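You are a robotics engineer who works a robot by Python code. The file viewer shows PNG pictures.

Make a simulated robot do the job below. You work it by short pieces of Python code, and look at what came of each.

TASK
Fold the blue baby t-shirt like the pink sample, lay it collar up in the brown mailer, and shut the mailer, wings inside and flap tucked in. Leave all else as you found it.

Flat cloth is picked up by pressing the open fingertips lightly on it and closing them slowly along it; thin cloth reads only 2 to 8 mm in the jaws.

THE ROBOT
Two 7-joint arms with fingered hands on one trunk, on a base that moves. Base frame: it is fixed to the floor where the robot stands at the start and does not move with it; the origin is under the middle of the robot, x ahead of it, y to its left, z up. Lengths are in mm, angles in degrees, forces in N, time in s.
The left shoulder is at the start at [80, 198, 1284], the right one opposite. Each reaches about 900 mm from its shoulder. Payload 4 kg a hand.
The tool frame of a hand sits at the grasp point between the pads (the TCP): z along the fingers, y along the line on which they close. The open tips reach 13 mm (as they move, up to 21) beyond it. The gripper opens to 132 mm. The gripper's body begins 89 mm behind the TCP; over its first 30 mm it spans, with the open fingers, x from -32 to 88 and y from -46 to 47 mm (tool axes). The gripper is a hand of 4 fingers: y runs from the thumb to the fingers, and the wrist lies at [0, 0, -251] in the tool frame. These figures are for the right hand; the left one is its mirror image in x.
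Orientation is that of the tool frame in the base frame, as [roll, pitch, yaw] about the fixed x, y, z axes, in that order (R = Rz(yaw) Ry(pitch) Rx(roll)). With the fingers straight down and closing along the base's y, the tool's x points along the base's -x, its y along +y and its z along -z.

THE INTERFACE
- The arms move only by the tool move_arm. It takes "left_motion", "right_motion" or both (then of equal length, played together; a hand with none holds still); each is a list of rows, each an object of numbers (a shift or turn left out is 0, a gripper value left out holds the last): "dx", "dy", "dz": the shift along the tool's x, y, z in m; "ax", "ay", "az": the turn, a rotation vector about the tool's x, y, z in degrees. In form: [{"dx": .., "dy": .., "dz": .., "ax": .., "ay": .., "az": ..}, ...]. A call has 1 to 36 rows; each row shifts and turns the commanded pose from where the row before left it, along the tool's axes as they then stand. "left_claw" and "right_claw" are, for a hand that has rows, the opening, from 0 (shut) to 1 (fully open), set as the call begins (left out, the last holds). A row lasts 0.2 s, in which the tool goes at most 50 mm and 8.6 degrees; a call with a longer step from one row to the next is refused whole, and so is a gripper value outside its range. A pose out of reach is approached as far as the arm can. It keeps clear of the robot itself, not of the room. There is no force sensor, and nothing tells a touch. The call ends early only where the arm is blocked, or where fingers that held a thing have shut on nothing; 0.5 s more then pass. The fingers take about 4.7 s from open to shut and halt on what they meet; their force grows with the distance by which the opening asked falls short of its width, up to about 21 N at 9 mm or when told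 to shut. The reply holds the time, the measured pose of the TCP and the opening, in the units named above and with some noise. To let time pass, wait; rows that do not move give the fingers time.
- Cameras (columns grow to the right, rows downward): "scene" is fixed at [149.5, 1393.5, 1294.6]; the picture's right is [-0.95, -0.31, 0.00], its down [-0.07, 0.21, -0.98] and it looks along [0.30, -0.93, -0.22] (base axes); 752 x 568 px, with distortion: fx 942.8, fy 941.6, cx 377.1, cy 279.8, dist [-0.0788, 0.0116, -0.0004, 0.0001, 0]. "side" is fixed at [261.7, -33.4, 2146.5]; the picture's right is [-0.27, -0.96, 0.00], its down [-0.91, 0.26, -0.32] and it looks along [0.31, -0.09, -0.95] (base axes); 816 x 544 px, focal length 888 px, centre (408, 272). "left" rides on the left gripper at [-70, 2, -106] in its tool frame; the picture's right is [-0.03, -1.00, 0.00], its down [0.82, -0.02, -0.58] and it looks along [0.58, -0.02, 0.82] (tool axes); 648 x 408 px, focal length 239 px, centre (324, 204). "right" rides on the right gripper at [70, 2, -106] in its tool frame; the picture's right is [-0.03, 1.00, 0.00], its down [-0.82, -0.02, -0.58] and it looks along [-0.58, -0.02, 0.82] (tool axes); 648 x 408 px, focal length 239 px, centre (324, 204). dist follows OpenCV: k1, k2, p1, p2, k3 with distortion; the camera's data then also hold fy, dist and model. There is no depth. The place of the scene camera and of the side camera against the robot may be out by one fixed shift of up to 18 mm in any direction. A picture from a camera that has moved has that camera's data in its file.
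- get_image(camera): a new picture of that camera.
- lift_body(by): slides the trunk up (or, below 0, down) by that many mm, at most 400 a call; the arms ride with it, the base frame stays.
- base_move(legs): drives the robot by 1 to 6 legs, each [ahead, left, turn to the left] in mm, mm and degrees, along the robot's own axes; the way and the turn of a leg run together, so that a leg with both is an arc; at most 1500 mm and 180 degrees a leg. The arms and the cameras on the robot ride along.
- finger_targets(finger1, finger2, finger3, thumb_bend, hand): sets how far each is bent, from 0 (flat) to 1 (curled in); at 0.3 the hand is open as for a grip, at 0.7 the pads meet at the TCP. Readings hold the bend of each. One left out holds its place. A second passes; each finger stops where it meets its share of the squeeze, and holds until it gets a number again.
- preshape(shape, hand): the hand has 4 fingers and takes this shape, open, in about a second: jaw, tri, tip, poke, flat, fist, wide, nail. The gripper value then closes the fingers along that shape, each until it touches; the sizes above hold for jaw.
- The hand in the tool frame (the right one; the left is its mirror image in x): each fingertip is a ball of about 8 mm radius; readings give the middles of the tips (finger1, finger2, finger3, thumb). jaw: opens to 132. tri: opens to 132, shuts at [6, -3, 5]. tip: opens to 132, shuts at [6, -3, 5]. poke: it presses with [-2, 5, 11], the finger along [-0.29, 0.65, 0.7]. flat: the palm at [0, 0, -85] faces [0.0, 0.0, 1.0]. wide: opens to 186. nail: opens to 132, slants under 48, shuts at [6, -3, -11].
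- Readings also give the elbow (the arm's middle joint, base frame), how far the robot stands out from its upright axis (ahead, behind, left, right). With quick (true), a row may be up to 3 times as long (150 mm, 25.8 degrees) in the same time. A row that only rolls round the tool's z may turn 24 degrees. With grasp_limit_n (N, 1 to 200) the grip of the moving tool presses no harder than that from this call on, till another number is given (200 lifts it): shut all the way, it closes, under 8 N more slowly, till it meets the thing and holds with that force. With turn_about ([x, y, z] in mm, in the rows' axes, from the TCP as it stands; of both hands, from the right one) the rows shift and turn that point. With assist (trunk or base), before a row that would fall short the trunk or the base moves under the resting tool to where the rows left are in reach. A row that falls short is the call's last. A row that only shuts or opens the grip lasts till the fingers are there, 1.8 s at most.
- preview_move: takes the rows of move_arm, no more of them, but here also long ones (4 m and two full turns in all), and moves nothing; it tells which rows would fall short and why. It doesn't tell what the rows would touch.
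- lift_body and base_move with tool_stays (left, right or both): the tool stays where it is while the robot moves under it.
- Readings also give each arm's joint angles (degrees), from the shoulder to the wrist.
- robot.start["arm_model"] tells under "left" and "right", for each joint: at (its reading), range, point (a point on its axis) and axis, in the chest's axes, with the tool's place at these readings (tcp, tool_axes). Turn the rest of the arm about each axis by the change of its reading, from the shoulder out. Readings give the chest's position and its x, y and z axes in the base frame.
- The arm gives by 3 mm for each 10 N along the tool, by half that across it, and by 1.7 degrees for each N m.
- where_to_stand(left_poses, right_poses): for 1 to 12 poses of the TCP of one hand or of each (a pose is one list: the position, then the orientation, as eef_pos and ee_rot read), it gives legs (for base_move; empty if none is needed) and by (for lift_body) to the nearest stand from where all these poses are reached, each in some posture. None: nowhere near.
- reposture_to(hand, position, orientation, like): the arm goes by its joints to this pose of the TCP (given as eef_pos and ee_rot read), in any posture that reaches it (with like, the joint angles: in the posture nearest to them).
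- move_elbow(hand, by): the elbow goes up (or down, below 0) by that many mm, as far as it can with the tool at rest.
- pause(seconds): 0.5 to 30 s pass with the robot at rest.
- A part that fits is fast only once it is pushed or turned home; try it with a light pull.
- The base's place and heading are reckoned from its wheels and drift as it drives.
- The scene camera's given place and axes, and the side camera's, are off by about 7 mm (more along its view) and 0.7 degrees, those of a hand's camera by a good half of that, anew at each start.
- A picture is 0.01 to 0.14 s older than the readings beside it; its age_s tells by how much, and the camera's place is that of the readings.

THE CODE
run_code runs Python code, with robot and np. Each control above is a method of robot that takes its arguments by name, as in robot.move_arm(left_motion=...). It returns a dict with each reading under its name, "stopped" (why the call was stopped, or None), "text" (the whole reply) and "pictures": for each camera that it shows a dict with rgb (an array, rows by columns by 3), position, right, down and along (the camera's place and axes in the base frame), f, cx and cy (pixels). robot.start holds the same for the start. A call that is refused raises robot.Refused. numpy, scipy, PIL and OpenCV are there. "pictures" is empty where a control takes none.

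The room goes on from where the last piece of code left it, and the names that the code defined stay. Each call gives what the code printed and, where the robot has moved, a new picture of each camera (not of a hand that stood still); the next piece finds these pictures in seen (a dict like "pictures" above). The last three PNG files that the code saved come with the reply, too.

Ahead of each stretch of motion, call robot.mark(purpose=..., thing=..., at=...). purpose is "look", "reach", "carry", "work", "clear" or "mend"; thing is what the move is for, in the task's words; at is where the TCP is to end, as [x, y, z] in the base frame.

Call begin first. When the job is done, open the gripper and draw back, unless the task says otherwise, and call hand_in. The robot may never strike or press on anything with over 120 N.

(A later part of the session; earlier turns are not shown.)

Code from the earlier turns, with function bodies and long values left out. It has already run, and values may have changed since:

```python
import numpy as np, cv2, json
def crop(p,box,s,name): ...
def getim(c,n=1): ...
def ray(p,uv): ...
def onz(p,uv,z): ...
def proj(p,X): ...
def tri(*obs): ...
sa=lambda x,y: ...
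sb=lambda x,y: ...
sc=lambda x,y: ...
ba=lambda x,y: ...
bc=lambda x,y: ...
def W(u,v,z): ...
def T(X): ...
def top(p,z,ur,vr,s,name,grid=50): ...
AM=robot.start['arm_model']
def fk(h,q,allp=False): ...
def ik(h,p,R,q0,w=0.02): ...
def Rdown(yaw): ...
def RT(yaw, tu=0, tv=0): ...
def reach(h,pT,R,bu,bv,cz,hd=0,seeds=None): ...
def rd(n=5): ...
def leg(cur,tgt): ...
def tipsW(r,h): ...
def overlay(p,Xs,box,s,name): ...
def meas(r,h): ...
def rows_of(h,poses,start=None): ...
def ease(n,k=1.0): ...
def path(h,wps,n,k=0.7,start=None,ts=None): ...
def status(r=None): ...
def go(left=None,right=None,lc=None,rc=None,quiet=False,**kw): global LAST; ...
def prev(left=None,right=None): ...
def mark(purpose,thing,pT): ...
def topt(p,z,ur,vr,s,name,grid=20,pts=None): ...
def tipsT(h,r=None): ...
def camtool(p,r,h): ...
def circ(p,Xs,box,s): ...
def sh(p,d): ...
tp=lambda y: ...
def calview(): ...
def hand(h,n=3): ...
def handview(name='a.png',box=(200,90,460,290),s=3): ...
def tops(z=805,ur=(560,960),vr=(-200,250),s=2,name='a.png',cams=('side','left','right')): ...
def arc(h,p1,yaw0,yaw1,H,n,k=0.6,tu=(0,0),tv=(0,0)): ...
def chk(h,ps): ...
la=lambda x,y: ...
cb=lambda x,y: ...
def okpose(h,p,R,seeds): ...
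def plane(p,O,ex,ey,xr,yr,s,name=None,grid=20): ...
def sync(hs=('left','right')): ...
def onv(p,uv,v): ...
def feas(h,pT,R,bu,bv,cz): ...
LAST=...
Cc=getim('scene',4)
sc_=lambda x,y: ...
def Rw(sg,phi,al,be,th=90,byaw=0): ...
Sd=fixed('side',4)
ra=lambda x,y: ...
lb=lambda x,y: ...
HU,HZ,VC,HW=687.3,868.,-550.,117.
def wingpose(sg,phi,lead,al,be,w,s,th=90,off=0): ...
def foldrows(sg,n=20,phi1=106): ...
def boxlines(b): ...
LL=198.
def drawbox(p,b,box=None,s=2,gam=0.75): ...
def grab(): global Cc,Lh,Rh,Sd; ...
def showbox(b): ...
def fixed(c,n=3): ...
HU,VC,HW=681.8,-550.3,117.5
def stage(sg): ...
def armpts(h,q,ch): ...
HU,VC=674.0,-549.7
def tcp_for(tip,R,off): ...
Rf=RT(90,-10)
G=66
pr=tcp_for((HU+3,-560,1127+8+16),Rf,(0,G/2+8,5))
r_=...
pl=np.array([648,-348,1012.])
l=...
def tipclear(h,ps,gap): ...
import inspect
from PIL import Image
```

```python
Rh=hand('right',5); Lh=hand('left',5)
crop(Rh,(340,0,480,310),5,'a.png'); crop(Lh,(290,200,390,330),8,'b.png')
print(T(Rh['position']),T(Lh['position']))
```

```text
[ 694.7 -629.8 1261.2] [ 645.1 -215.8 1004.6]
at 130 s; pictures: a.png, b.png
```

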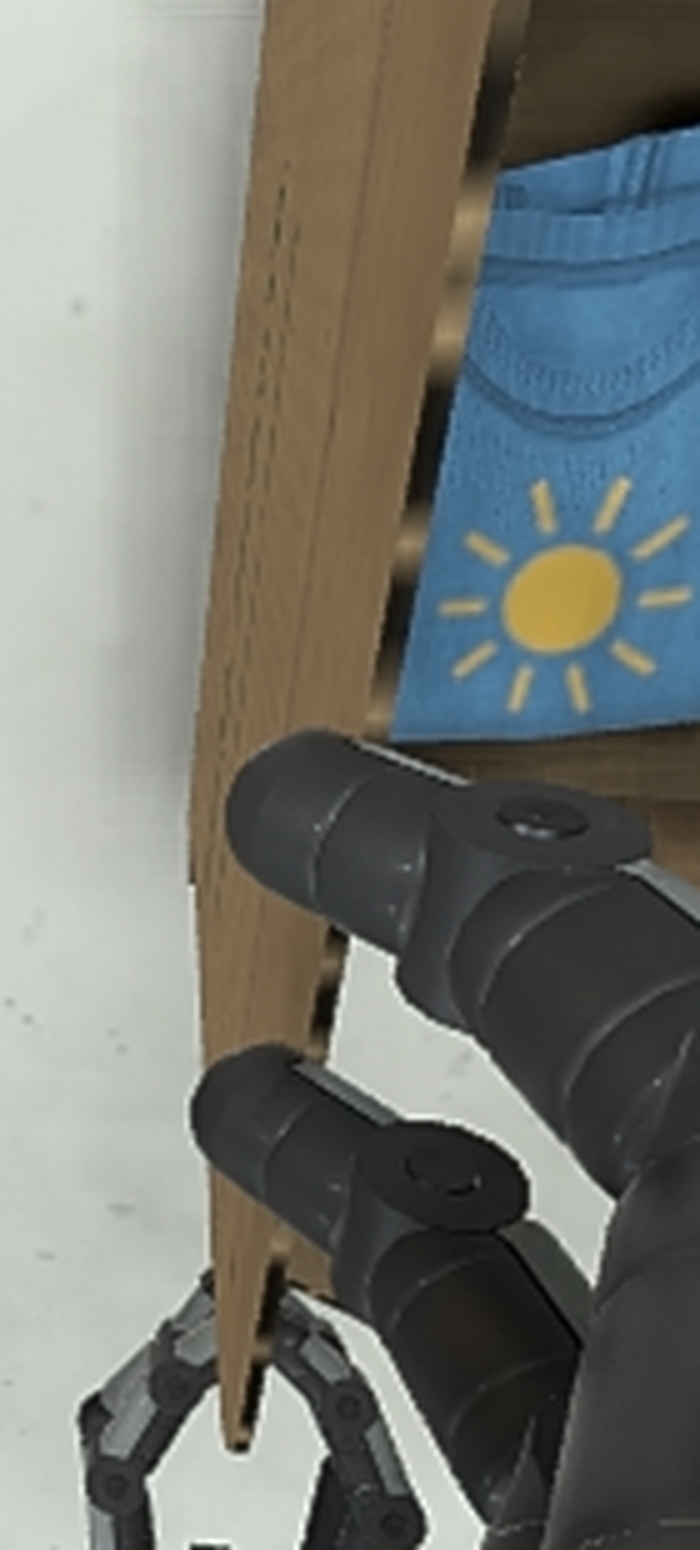

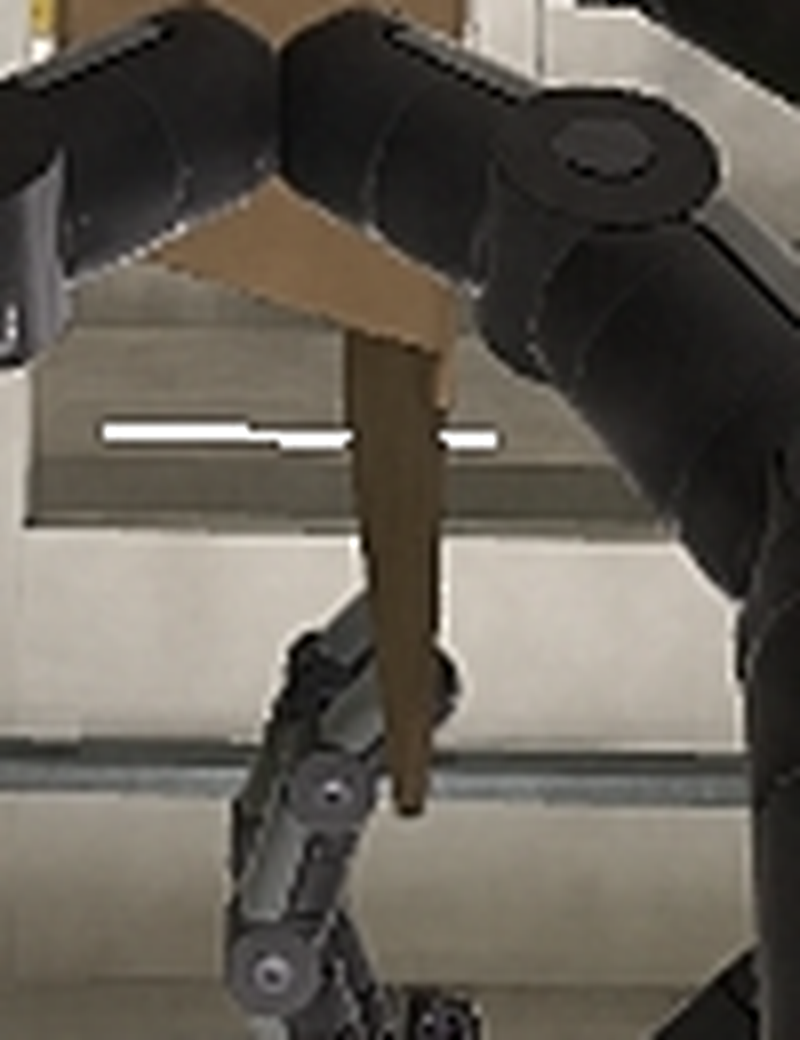

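```python
def px(box,s,x,y): return (box[0]+x/s-0.5,box[1]+y/s-0.5)
b=(340,0,480,310)
for x,y in [(512,10),(447,340),(405,560),(378,720),(330,970),(268,1310)]:
    print(T(onz(Rh,px(b,5,x,y),1127)))
print('crease',[T(onz(Rh,px(b,5,x,y),1066)) for x,y in [(385,40),(338,340),(295,690)]])
b2=(290,200,390,330)
print('left flap top',onv(Lh,px(b2,8,409,815),-445), 'lid corner',onv(Lh,px(b2,8,443,408),VC+117.5))
print('tri corner',[ (T(a),e) for a,e in [tri((Rh,px(b,5,238,1450)),(Lh,px(b2,8,409,815)))]])
print('tips seen by left', proj(Lh,np.array(tipsW(LAST,'right'))), px(b2,8,420,690))
print('tips seen by right', proj(Rh,np.array(tipsW(LAST,'right'))), px(b,5,300,810),px(b,5,255,1105))
print('left tips seen by right', proj(Rh,np.array(tipsW(LAST,'left'))))
```

```text
[ 669.1 -639.9 1127. ]
[ 669.1 -616.3 1127. ]
[ 669.  -596.6 1127. ]
[ 668.5 -579.6 1127. ]
[ 668.3 -546.7 1127. ]
[ 667.4 -483.5 1127. ]
crease [array([ 671.6, -642.3, 1066. ]), array([ 671.8, -610.4, 1066. ]), array([ 670.2, -561.3, 1066. ])]
left flap top [ 667.7 -445.  1123.8] lid corner [ 669.  -432.2 1067.9]
tri corner [(array([ 666.9, -440. , 1121.3]), [0.4, 0.4])]
tips seen by left [[339.5 275.8]
 [341.3 286. ]
 [397.3 296.2]
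 [390.2 285.5]] (342.0, 285.75)
tips seen by right [[400.8 165.8]
 [391.3 223.1]
 [248.7 225.3]
 [232.2 168.9]] (399.5, 161.5) (390.5, 220.5)
left tips seen by right [[391.4 259.5]
 [394.8 267.3]
 [385.8 266.7]
 [382.7 258.8]]
at 130 s; pictures: none, as the robot has not moved
```

```python
HU=671.0
CU,CZ,VF=669.5,1067.0,-558.0
def fd(psi): a=np.radians(psi); return np.array([-np.sin(a),0,np.cos(a)]),np.array([np.cos(a),0,np.sin(a)])
def pinchpose(psi,lam,w=42):
    d,n=fd(psi); R=RT(90,-lam); return tcp_for(np.array([CU,VF,CZ])+w*d,R,[0,0,5]),R
def pushpose(psi,lam,gap,w=42):
    d,n=fd(psi); R=RT(90,-lam); return tcp_for(np.array([CU,VF,CZ])+w*d+9.4*n,R,[0,-(gap/2+8),5]),R
p1,R1=pinchpose(2,25)
A=path('right',[(np.array([688,-559,1157.]),RT(90,-15)),(np.array([668,-558.3,1137.]),RT(90,-21)),(p1,R1)],9,k=0.6)
for i,(p,R) in enumerate(A):
    g=max(66-28*(0.2*(i+1)+0.25),3); print(i,p,'front',p+R@[0,g/2+8,5],'rear',p+R@[0,-g/2-8,5])
ts=ease(12,0.5); psis=2+ts*88; lams=np.interp(psis,[2,15,45,90],[25,40,58,72])
B=[pinchpose(a,b) for a,b in zip(psis,lams)]
ts=ease(8,0.4); C_=[pushpose(90+58*t,72,min(3+28*0.2*(i+1),34)) for i,t in enumerate(ts)]
chk('right',A+B+C_); t=prev(None,A+B+C_)
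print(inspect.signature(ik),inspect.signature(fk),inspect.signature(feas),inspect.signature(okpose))
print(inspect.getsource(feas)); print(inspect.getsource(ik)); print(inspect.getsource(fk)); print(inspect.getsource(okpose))
```

```text
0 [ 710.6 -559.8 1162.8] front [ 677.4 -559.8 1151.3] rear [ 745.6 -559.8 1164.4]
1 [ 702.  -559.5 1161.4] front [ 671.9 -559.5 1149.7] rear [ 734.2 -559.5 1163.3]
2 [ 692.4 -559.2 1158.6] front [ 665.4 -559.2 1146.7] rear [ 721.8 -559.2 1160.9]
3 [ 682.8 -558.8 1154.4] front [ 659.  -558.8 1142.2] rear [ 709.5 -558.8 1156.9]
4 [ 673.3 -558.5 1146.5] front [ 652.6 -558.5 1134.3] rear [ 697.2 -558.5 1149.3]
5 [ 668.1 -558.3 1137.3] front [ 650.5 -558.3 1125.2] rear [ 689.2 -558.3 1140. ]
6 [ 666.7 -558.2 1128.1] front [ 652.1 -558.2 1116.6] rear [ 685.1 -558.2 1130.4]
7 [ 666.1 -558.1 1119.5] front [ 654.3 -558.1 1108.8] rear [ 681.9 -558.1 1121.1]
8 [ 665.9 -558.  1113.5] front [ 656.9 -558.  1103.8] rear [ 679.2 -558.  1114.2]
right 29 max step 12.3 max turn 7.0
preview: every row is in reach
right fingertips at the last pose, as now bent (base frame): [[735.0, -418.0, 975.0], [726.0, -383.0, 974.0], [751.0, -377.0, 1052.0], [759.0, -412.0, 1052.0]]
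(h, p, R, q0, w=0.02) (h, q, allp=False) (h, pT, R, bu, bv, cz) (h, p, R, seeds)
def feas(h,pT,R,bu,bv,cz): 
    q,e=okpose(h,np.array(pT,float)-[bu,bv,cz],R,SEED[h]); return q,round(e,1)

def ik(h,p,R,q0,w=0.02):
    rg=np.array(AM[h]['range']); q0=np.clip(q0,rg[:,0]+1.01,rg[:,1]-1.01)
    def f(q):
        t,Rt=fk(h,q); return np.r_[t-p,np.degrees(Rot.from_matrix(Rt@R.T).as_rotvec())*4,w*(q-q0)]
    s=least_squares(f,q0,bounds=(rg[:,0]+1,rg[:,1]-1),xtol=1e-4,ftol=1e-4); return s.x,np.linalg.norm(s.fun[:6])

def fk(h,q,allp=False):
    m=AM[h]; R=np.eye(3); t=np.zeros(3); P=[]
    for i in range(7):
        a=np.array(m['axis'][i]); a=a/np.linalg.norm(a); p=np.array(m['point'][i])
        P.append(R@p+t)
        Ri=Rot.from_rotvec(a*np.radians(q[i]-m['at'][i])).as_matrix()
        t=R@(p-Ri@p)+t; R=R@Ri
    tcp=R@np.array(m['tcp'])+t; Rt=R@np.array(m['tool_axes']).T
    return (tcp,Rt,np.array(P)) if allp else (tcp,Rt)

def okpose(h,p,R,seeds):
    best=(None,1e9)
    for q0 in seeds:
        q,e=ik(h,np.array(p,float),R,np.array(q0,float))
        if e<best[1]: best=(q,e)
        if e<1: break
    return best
at 130 s; pictures: scene, side
```

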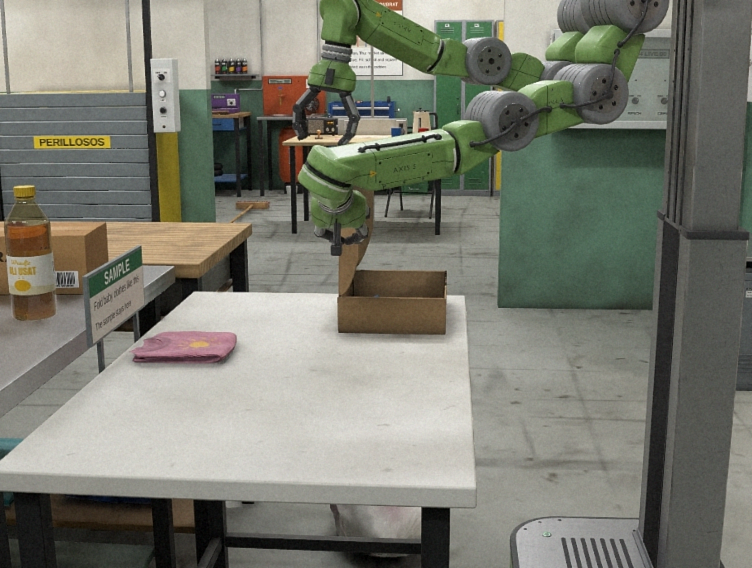

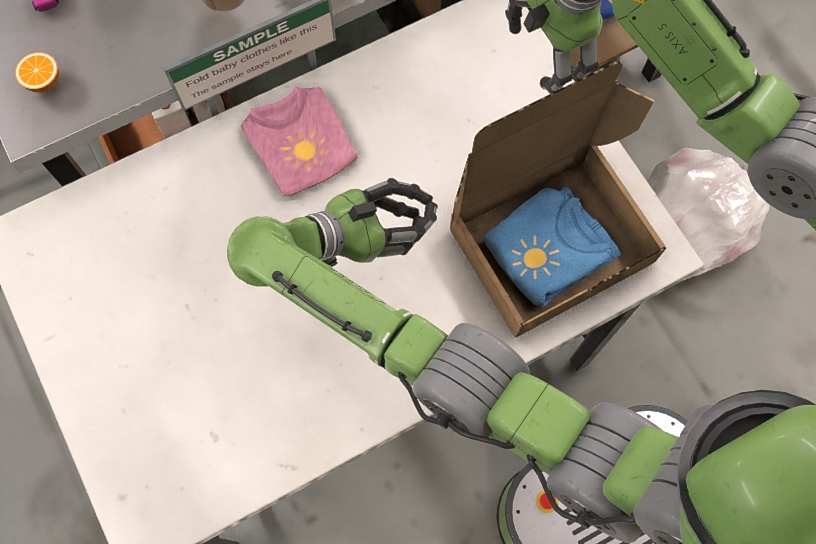

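```python
ch=T(LAST['chest position'])
def chain(h,ps,step=1):
    q=np.array(LAST[h+'_joint angles'],float)
    for i,(p,R) in enumerate(ps):
        q,e=ik(h,p-ch,R,q)
        if i%step==0 or i==len(ps)-1:
            _,_,P=fk(h,q,True); print(i,q,round(e,1),'elbow',P[3]+ch,'wrist',p-251*R[:,2])
    return q
print(AM['right']['range'])
chain('right',A+B+C_,2)
print(T(LAST['left_elbow']),T(LAST['right_elbow']))
```

```text
[[-107.0, 107.0], [-66.0, 124.0], [-26.0, 95.0], [2.0, 147.0], [-164.0, 164.0], [-164.0, 164.0], [-172.0, 172.0]]
0 [-21.9  26.3  67.   23.1 125.2 135.3 -30.2] 0.0 elbow [ 394.9 -667.6 1305.2] wrist [ 663.  -559.8 1409.2]
2 [-23.3  16.6  73.4  29.1 124.  134.8 -29.1] 0.0 elbow [ 370.5 -671.6 1285. ] wrist [ 631.3 -559.2 1402.1]
4 [-25.3   5.1  77.6  38.6 124.  131.4 -25.9] 0.0 elbow [ 340.4 -677.8 1256.8] wrist [ 593.1 -558.5 1384.4]
6 [-26.6  -2.2  76.9  46.5 125.8 125.4 -21.2] 0.0 elbow [ 319.9 -683.2 1232.3] wrist [ 569.9 -558.2 1359.7]
8 [-27.2  -5.4  75.1  50.6 127.4 120.9 -18. ] 0.0 elbow [ 309.5 -686.6 1218. ] wrist [ 559.8 -558.  1341. ]
10 [-30.9 -17.2  72.7  66.  127.7 107.3  -8.2] 0.0 elbow [ 265.8 -701.2 1183.6] wrist [ 505.5 -558.  1311.8]
12 [-34.7 -25.8  67.8  77.3 126.4  93.7   2.3] 0.0 elbow [ 226.7 -719.4 1157.7] wrist [ 460.  -558.  1275.9]
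14 [-38.6 -31.5  60.9  85.  122.3  79.4  15.6] 0.0 elbow [ 192.6 -740.8 1137.6] wrist [ 421.5 -558.  1230.7]
16 [-41.  -33.5  56.   87.5 117.8  71.6  25. ] 0.0 elbow [ 175.8 -754.  1128. ] wrist [ 401.9 -558.  1198.1]
18 [-42.5 -33.8  51.2  88.2 112.6  65.3  34.2] 0.0 elbow [ 165.7 -763.1 1120.4] wrist [ 389.7 -558.  1167.7]
20 [-43.3 -33.3  47.7  88.  108.2  61.4  41. ] 0.0 elbow [ 161.2 -767.5 1115.4] wrist [ 384.  -558.  1146.1]
22 [-44.1 -33.3  46.   87.6 106.5  60.7  44.1] 0.0 elbow [ 157.7 -771.2 1113.2] wrist [ 378.3 -558.  1132. ]
24 [-44.1 -32.3  43.8  86.  105.2  58.9  47.6] 0.0 elbow [ 157.3 -771.6 1110.1] wrist [ 378.3 -558.  1114.3]
26 [-43.5 -30.7  41.8  84.1 104.3  57.   50.5] 0.0 elbow [ 159.3 -769.4 1107.2] wrist [ 382.2 -558.  1098.9]
28 [-42.7 -29.3  40.8  82.6 104.3  55.6  51.7] 0.0 elbow [ 162.4 -766.2 1105.6] wrist [ 388.1 -558.  1091.7]
[ 375.9 -261.5 1213. ] [ 398.1 -667.5 1311. ]
at 130 s; pictures: none, as the robot has not moved
```

```python
mark('reach','mailer flap',p1)
r=go(None,A,rc=0.0,grasp_limit_n=10)
Rh=hand('right',3); Lh=hand('left',3); Sd=fixed('side',3); Cc=fixed('scene',3)
showbox(dict(u=HU,v=VC,yaw=-0.4,th=89.6,pl=46,pr=46,pf=0))
print(tipsT('right'))
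```

```text
NOTE ["right joints allow a turn about the tool's z of: [210.0, -160.0]"]
left at [ 648.2 -347.  1012.1] err [0.2 1.  0.1] rot err [-0.1 -0.1  0.2] gap 0.7 bend [0.71, 0.71, 0.71, 0.69] q [25.8, 23.1, 40.8, 19.0, 108.0, -138.5, -147.3]
   tips [[-17.5, 5.1, 5.3], [17.6, 6.1, 3.8], [17.8, -6.5, 3.9], [-17.5, -8.1, 4.9]]
right at [ 665.8 -557.8 1114.2] err [-0.1  0.2  0.7] rot err [ 0.1 -0.1 -0. ] gap 0.7 bend [0.69, 0.68, 0.68, 0.7] q [-27.0, -5.5, 75.2, 51.0, 127.4, 121.0, -18.0]
   tips [[18.5, 8.2, 5.8], [-17.2, 11.0, 5.0], [-18.1, -11.0, 4.7], [18.3, -9.9, 6.1]]
stopped: None clock 132.2 chest [  92.  -559.6 1409.3]
[[ 660.9 -576.3 1105.4]
 [ 658.  -540.6 1105. ]
 [ 677.8 -539.7 1114.6]
 [ 677.4 -576.1 1112.8]]
at 132 s; pictures: scene, right, side, a.png, b.png
```

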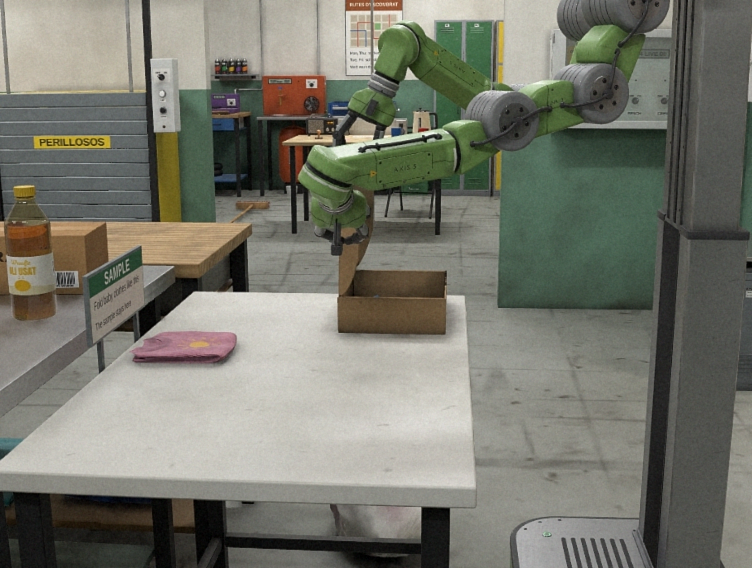

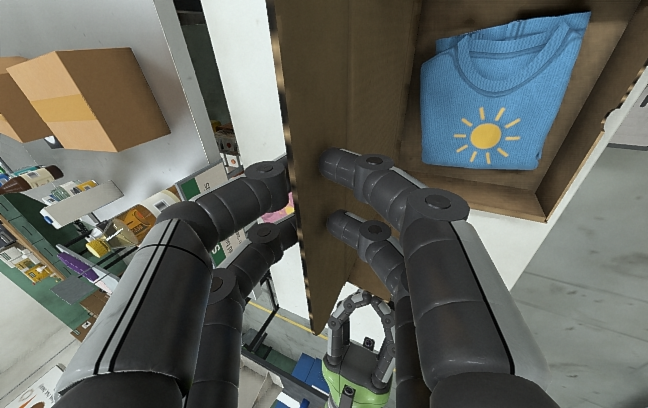

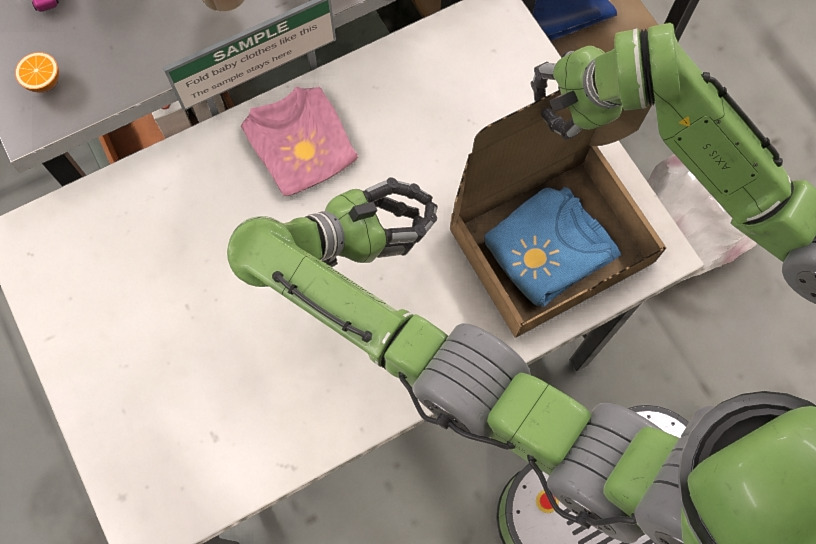

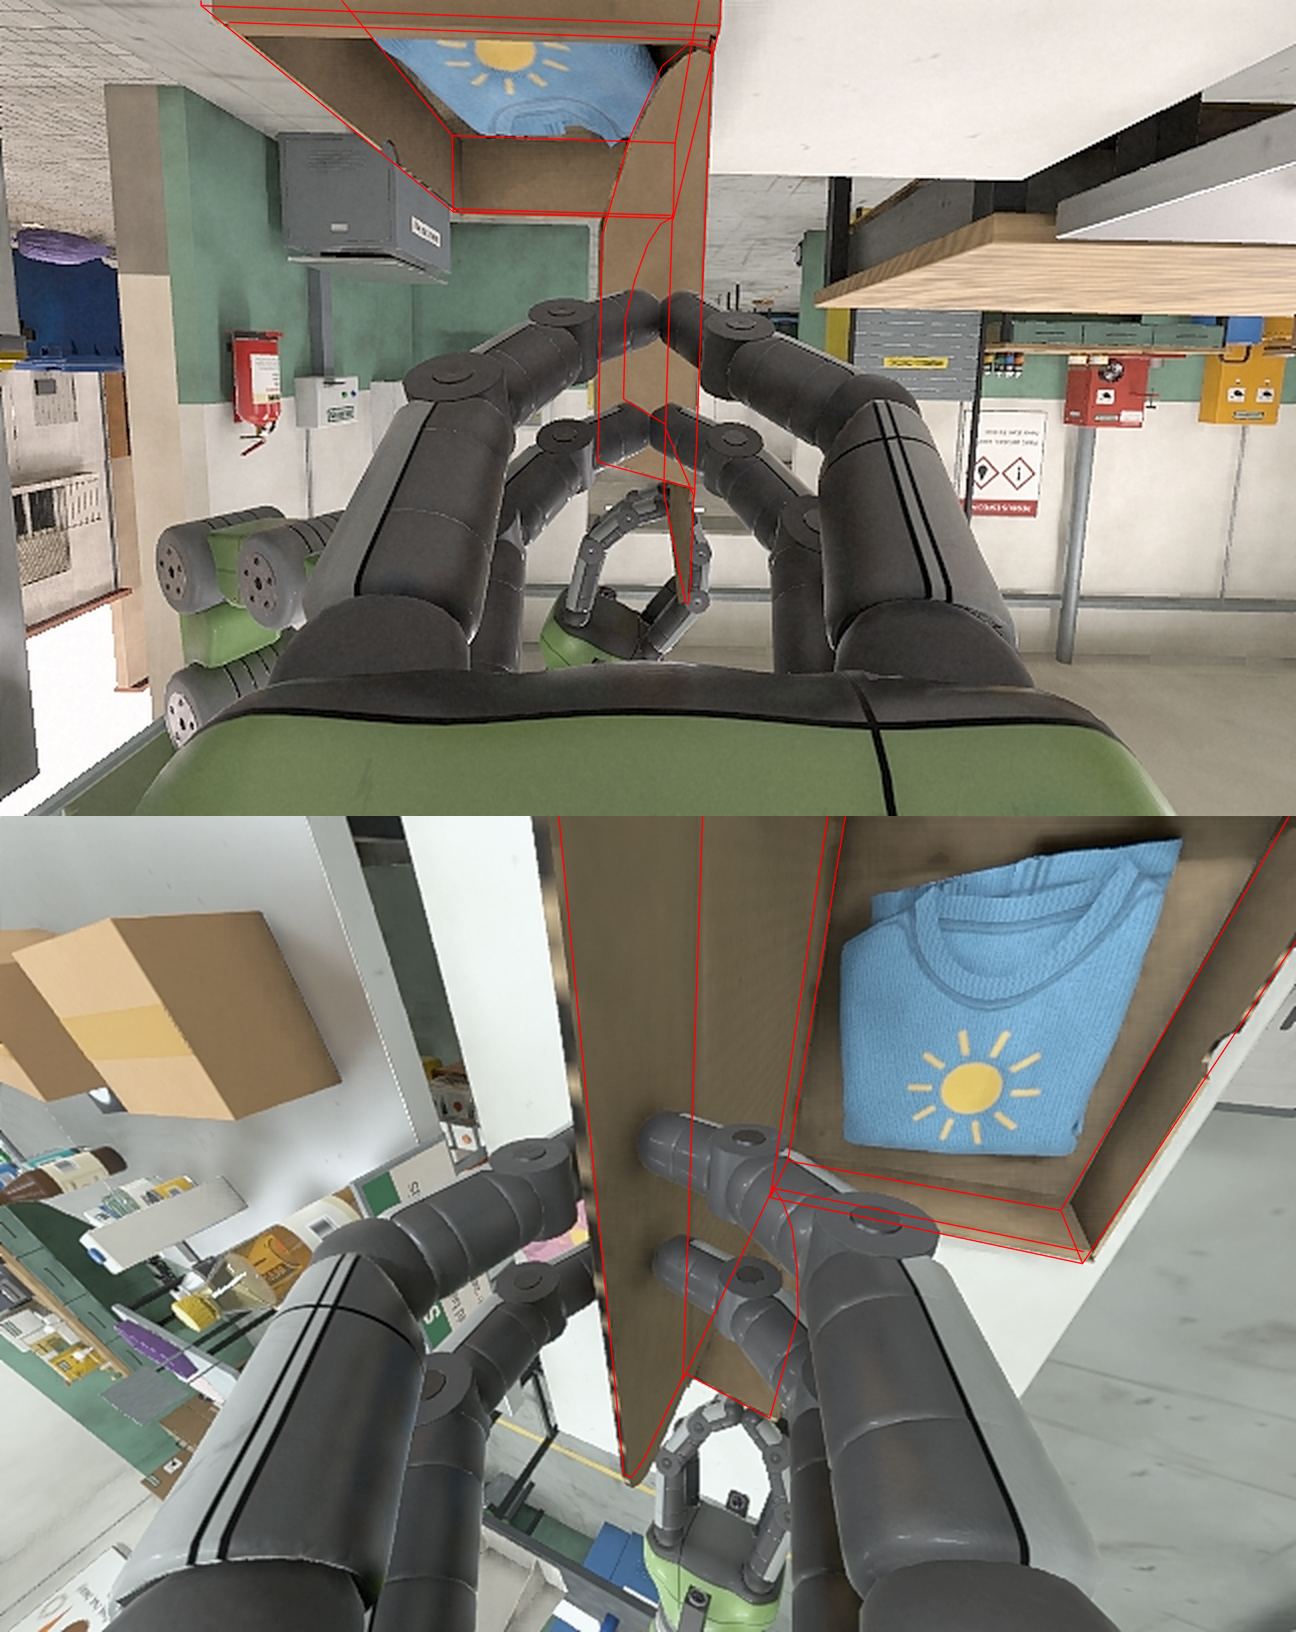

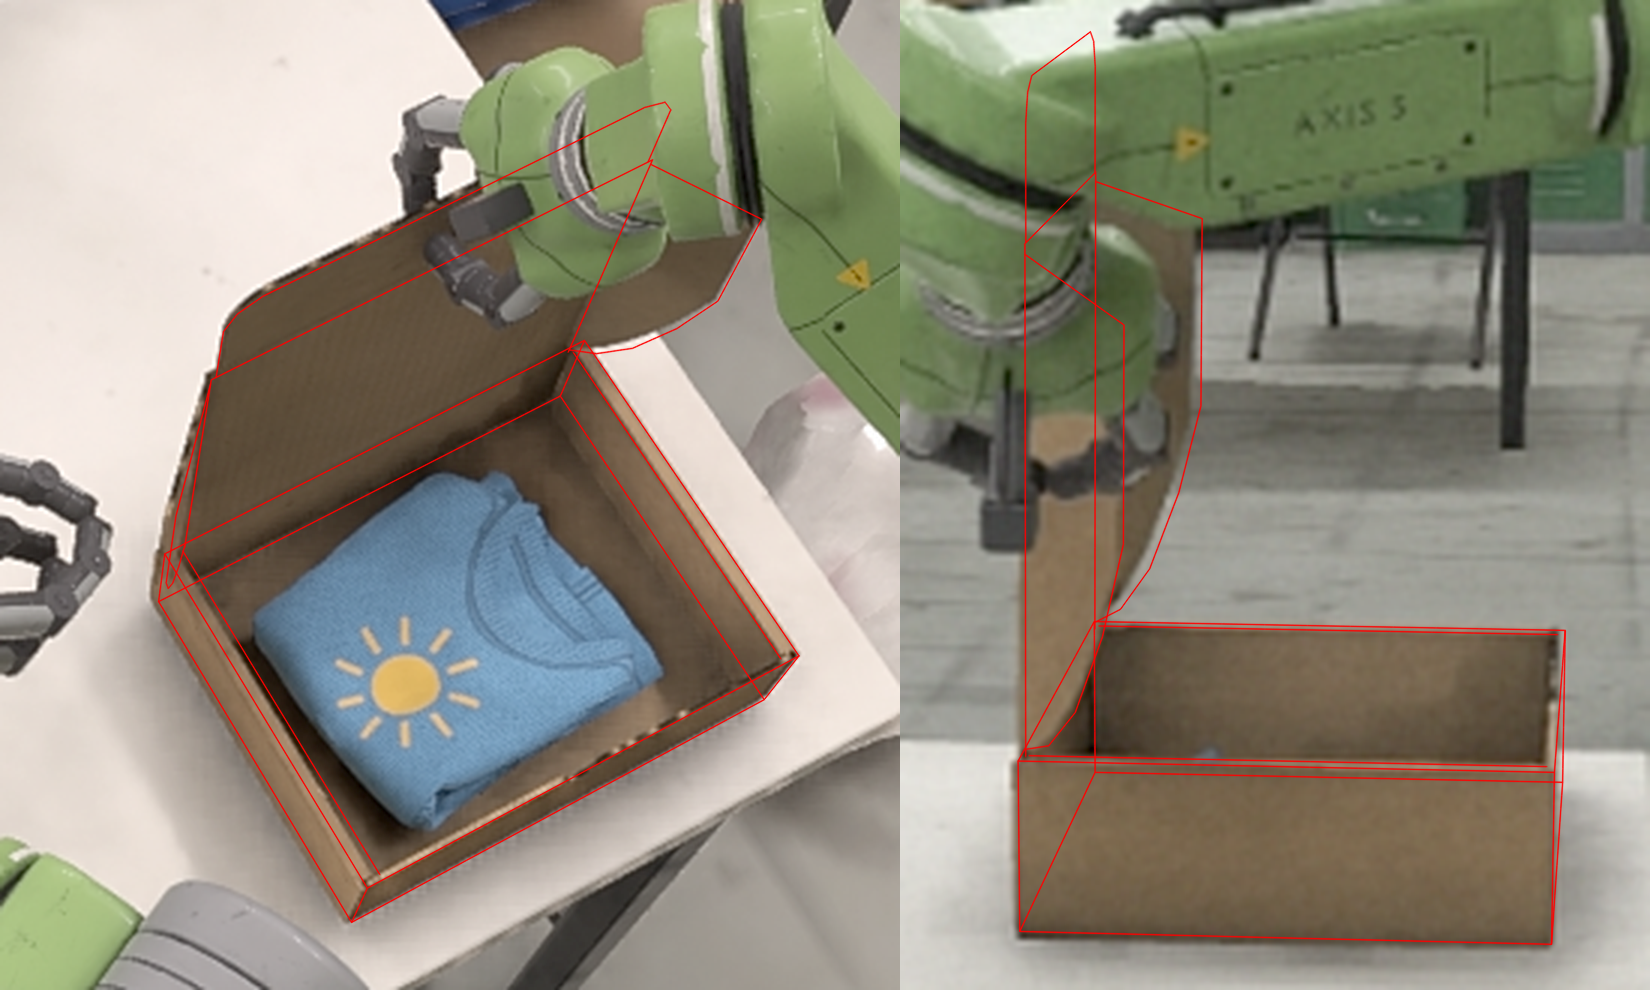

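```python
psis=[3,5.5,9,15,23,32,42,52,62,71,79,85,90]
lams=[30,37,44,50,55,59,62,64,65,66,66,66,66]
B=[pinchpose(a,b) for a,b in zip(psis,lams)]
chk('right',B)
mark('work','mailer flap',B[-1][0])
r=go(None,B)
grab()
showbox(dict(u=HU,v=VC,yaw=-0.4,th=89.6,pl=46,pr=46,pf=90))
print(tipsT('right'))
```

```text
right 13 max step 7.6 max turn 7.0
NOTE ["right joints allow a turn about the tool's z of: [150.0, -220.0]"]
left at [ 646.5 -346.9 1013. ] err [-1.5  1.1  1. ] rot err [-0.1 -0.1  0.2] gap 1.0 bend [0.71, 0.71, 0.71, 0.69] q [25.8, 23.5, 40.2, 18.9, 107.9, -138.3, -147.5]
   tips [[-17.5, 5.1, 5.3], [17.6, 6.1, 3.8], [17.8, -6.5, 3.9], [-17.5, -8.1, 4.9]]
right at [ 620.3 -557.  1075.4] err [-2.6  1.   6.4] rot err [-0.  -0.6  0. ] gap 0.3 bend [0.71, 0.71, 0.7, 0.7] q [-42.0, -33.4, 52.0, 88.3, 114.6, 67.6, 31.1]
   tips [[18.5, 5.2, 5.4], [-17.9, 4.6, 3.6], [-18.0, -8.9, 5.1], [18.8, -8.9, 6.3]]
stopped: None clock 135.3 chest [  88.4 -559.7 1409.3]
[[ 623.2 -575.5 1068.5]
 [ 621.8 -539.1 1069.7]
 [ 628.5 -539.  1081.5]
 [ 629.6 -575.8 1081.1]]
at 135 s; pictures: scene, right, side, a.png, b.png
```

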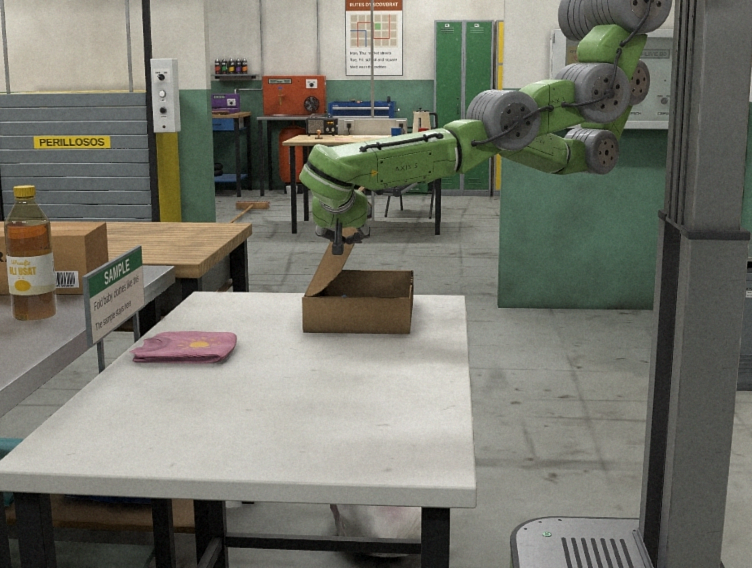

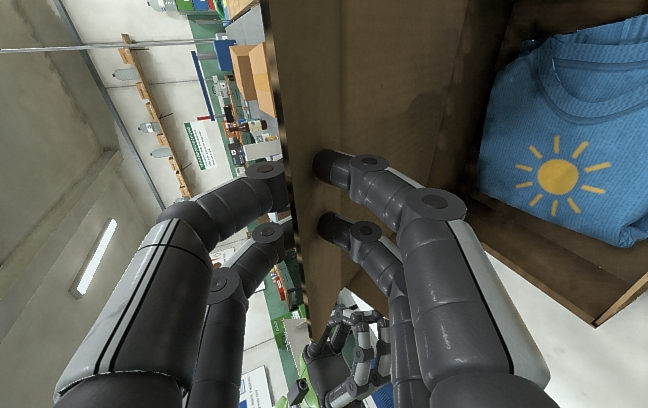

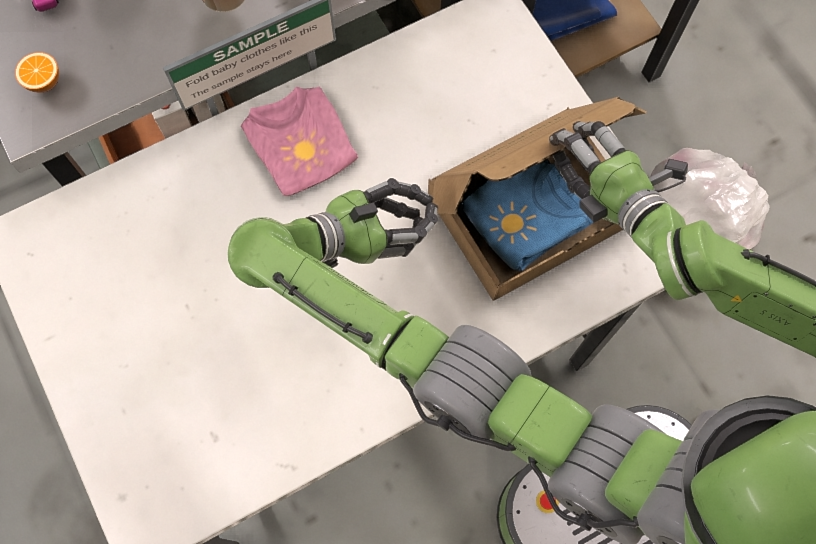

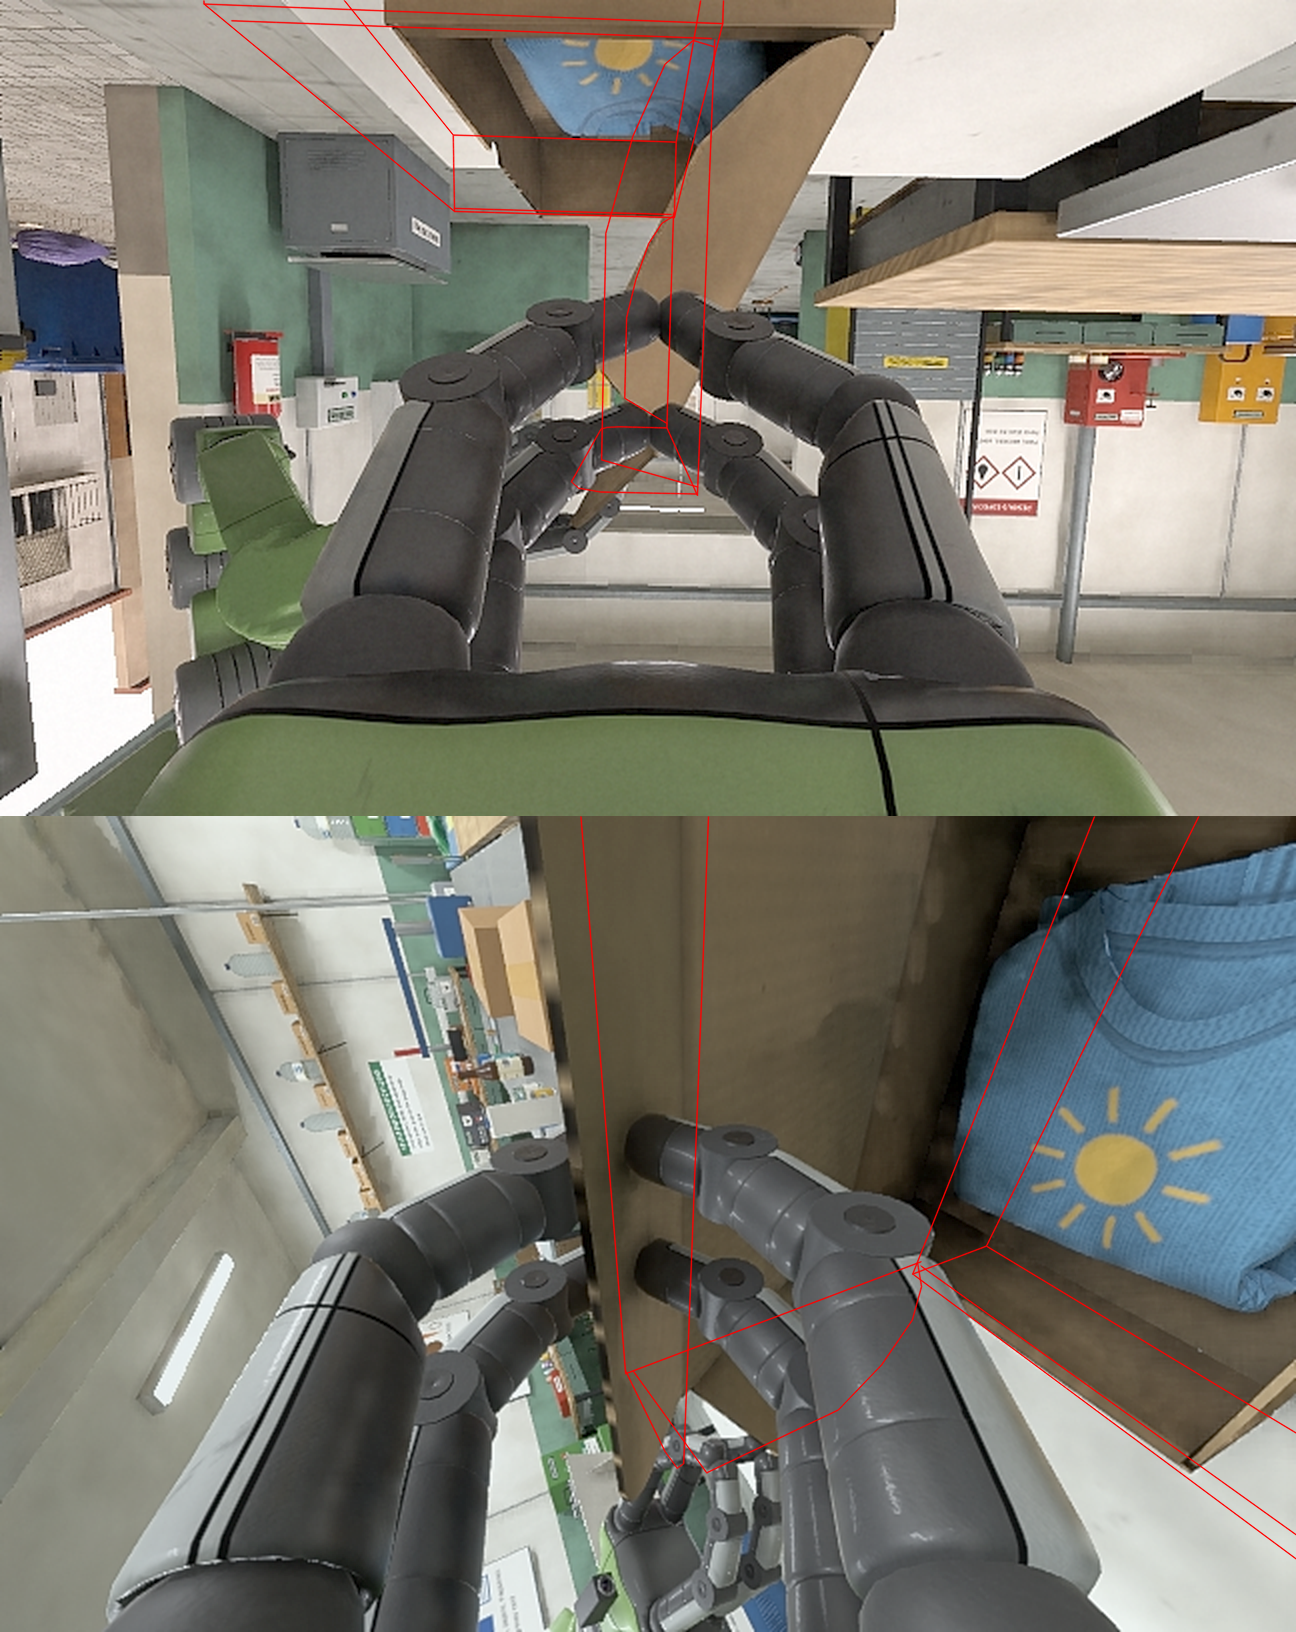

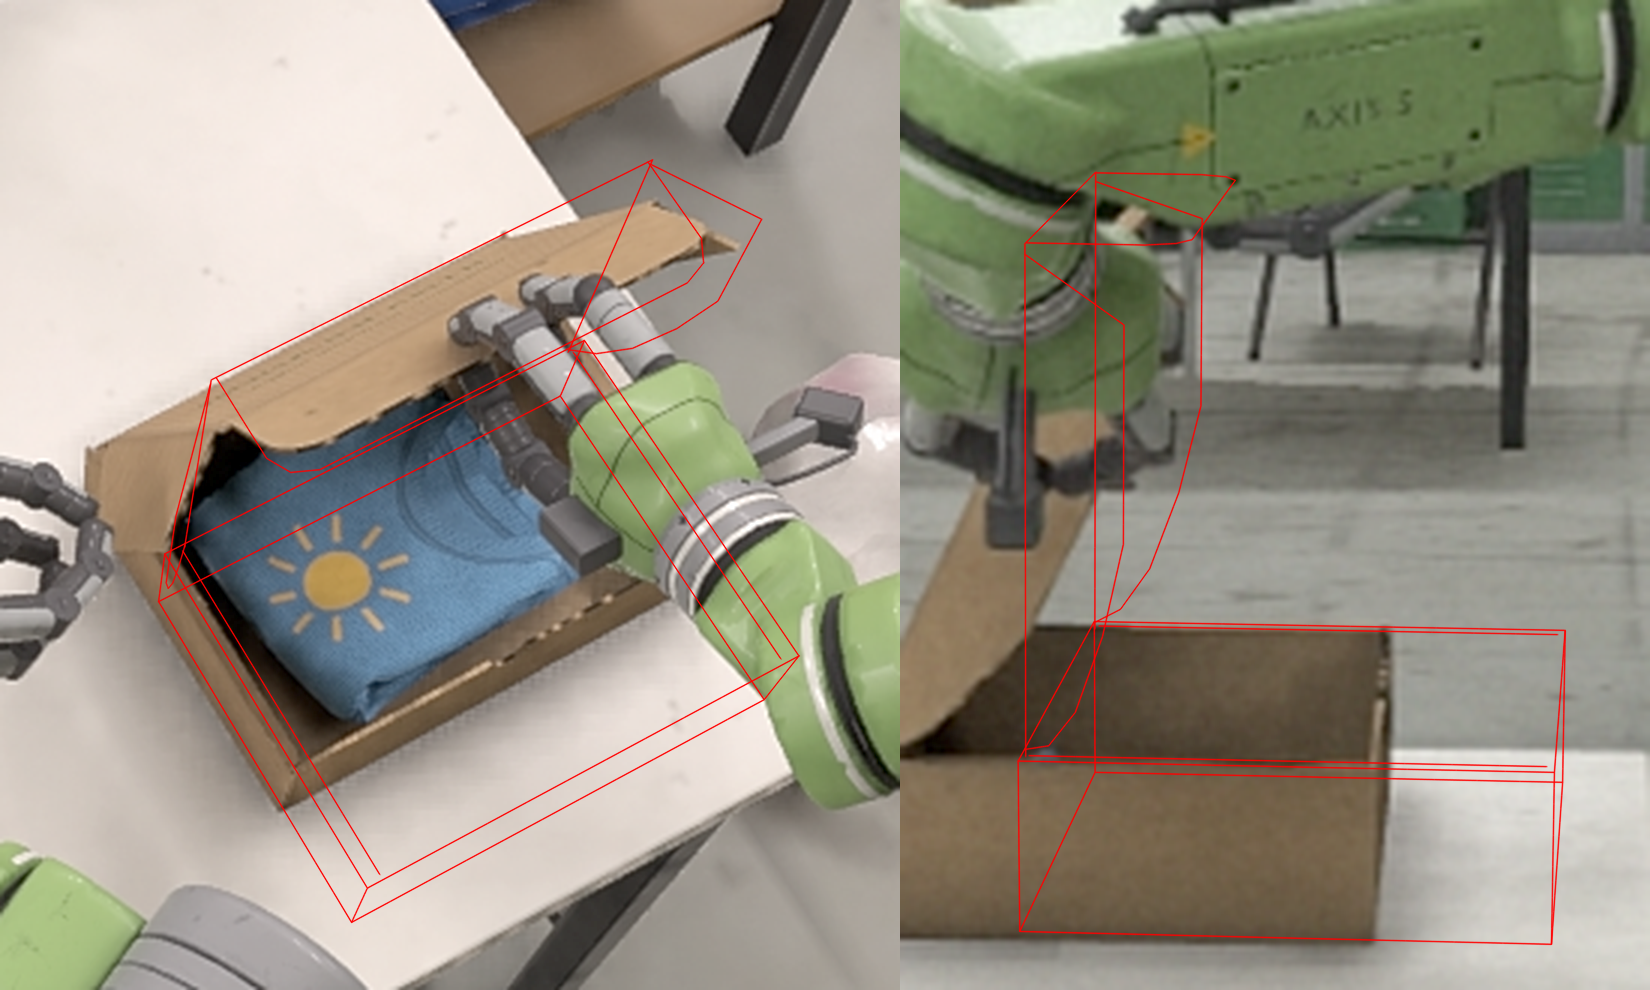

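```python
Lh=hand('left',5); Rh=hand('right',5)
crop(Lh,(180,0,460,290),5,'a.png'); 
crop(Cc,(285,185,425,345),7,'b.png')
crop(Sd,(410,70,690,320),4,'c.png')
```

```text
at 135 s; pictures: a.png, b.png, c.png
```

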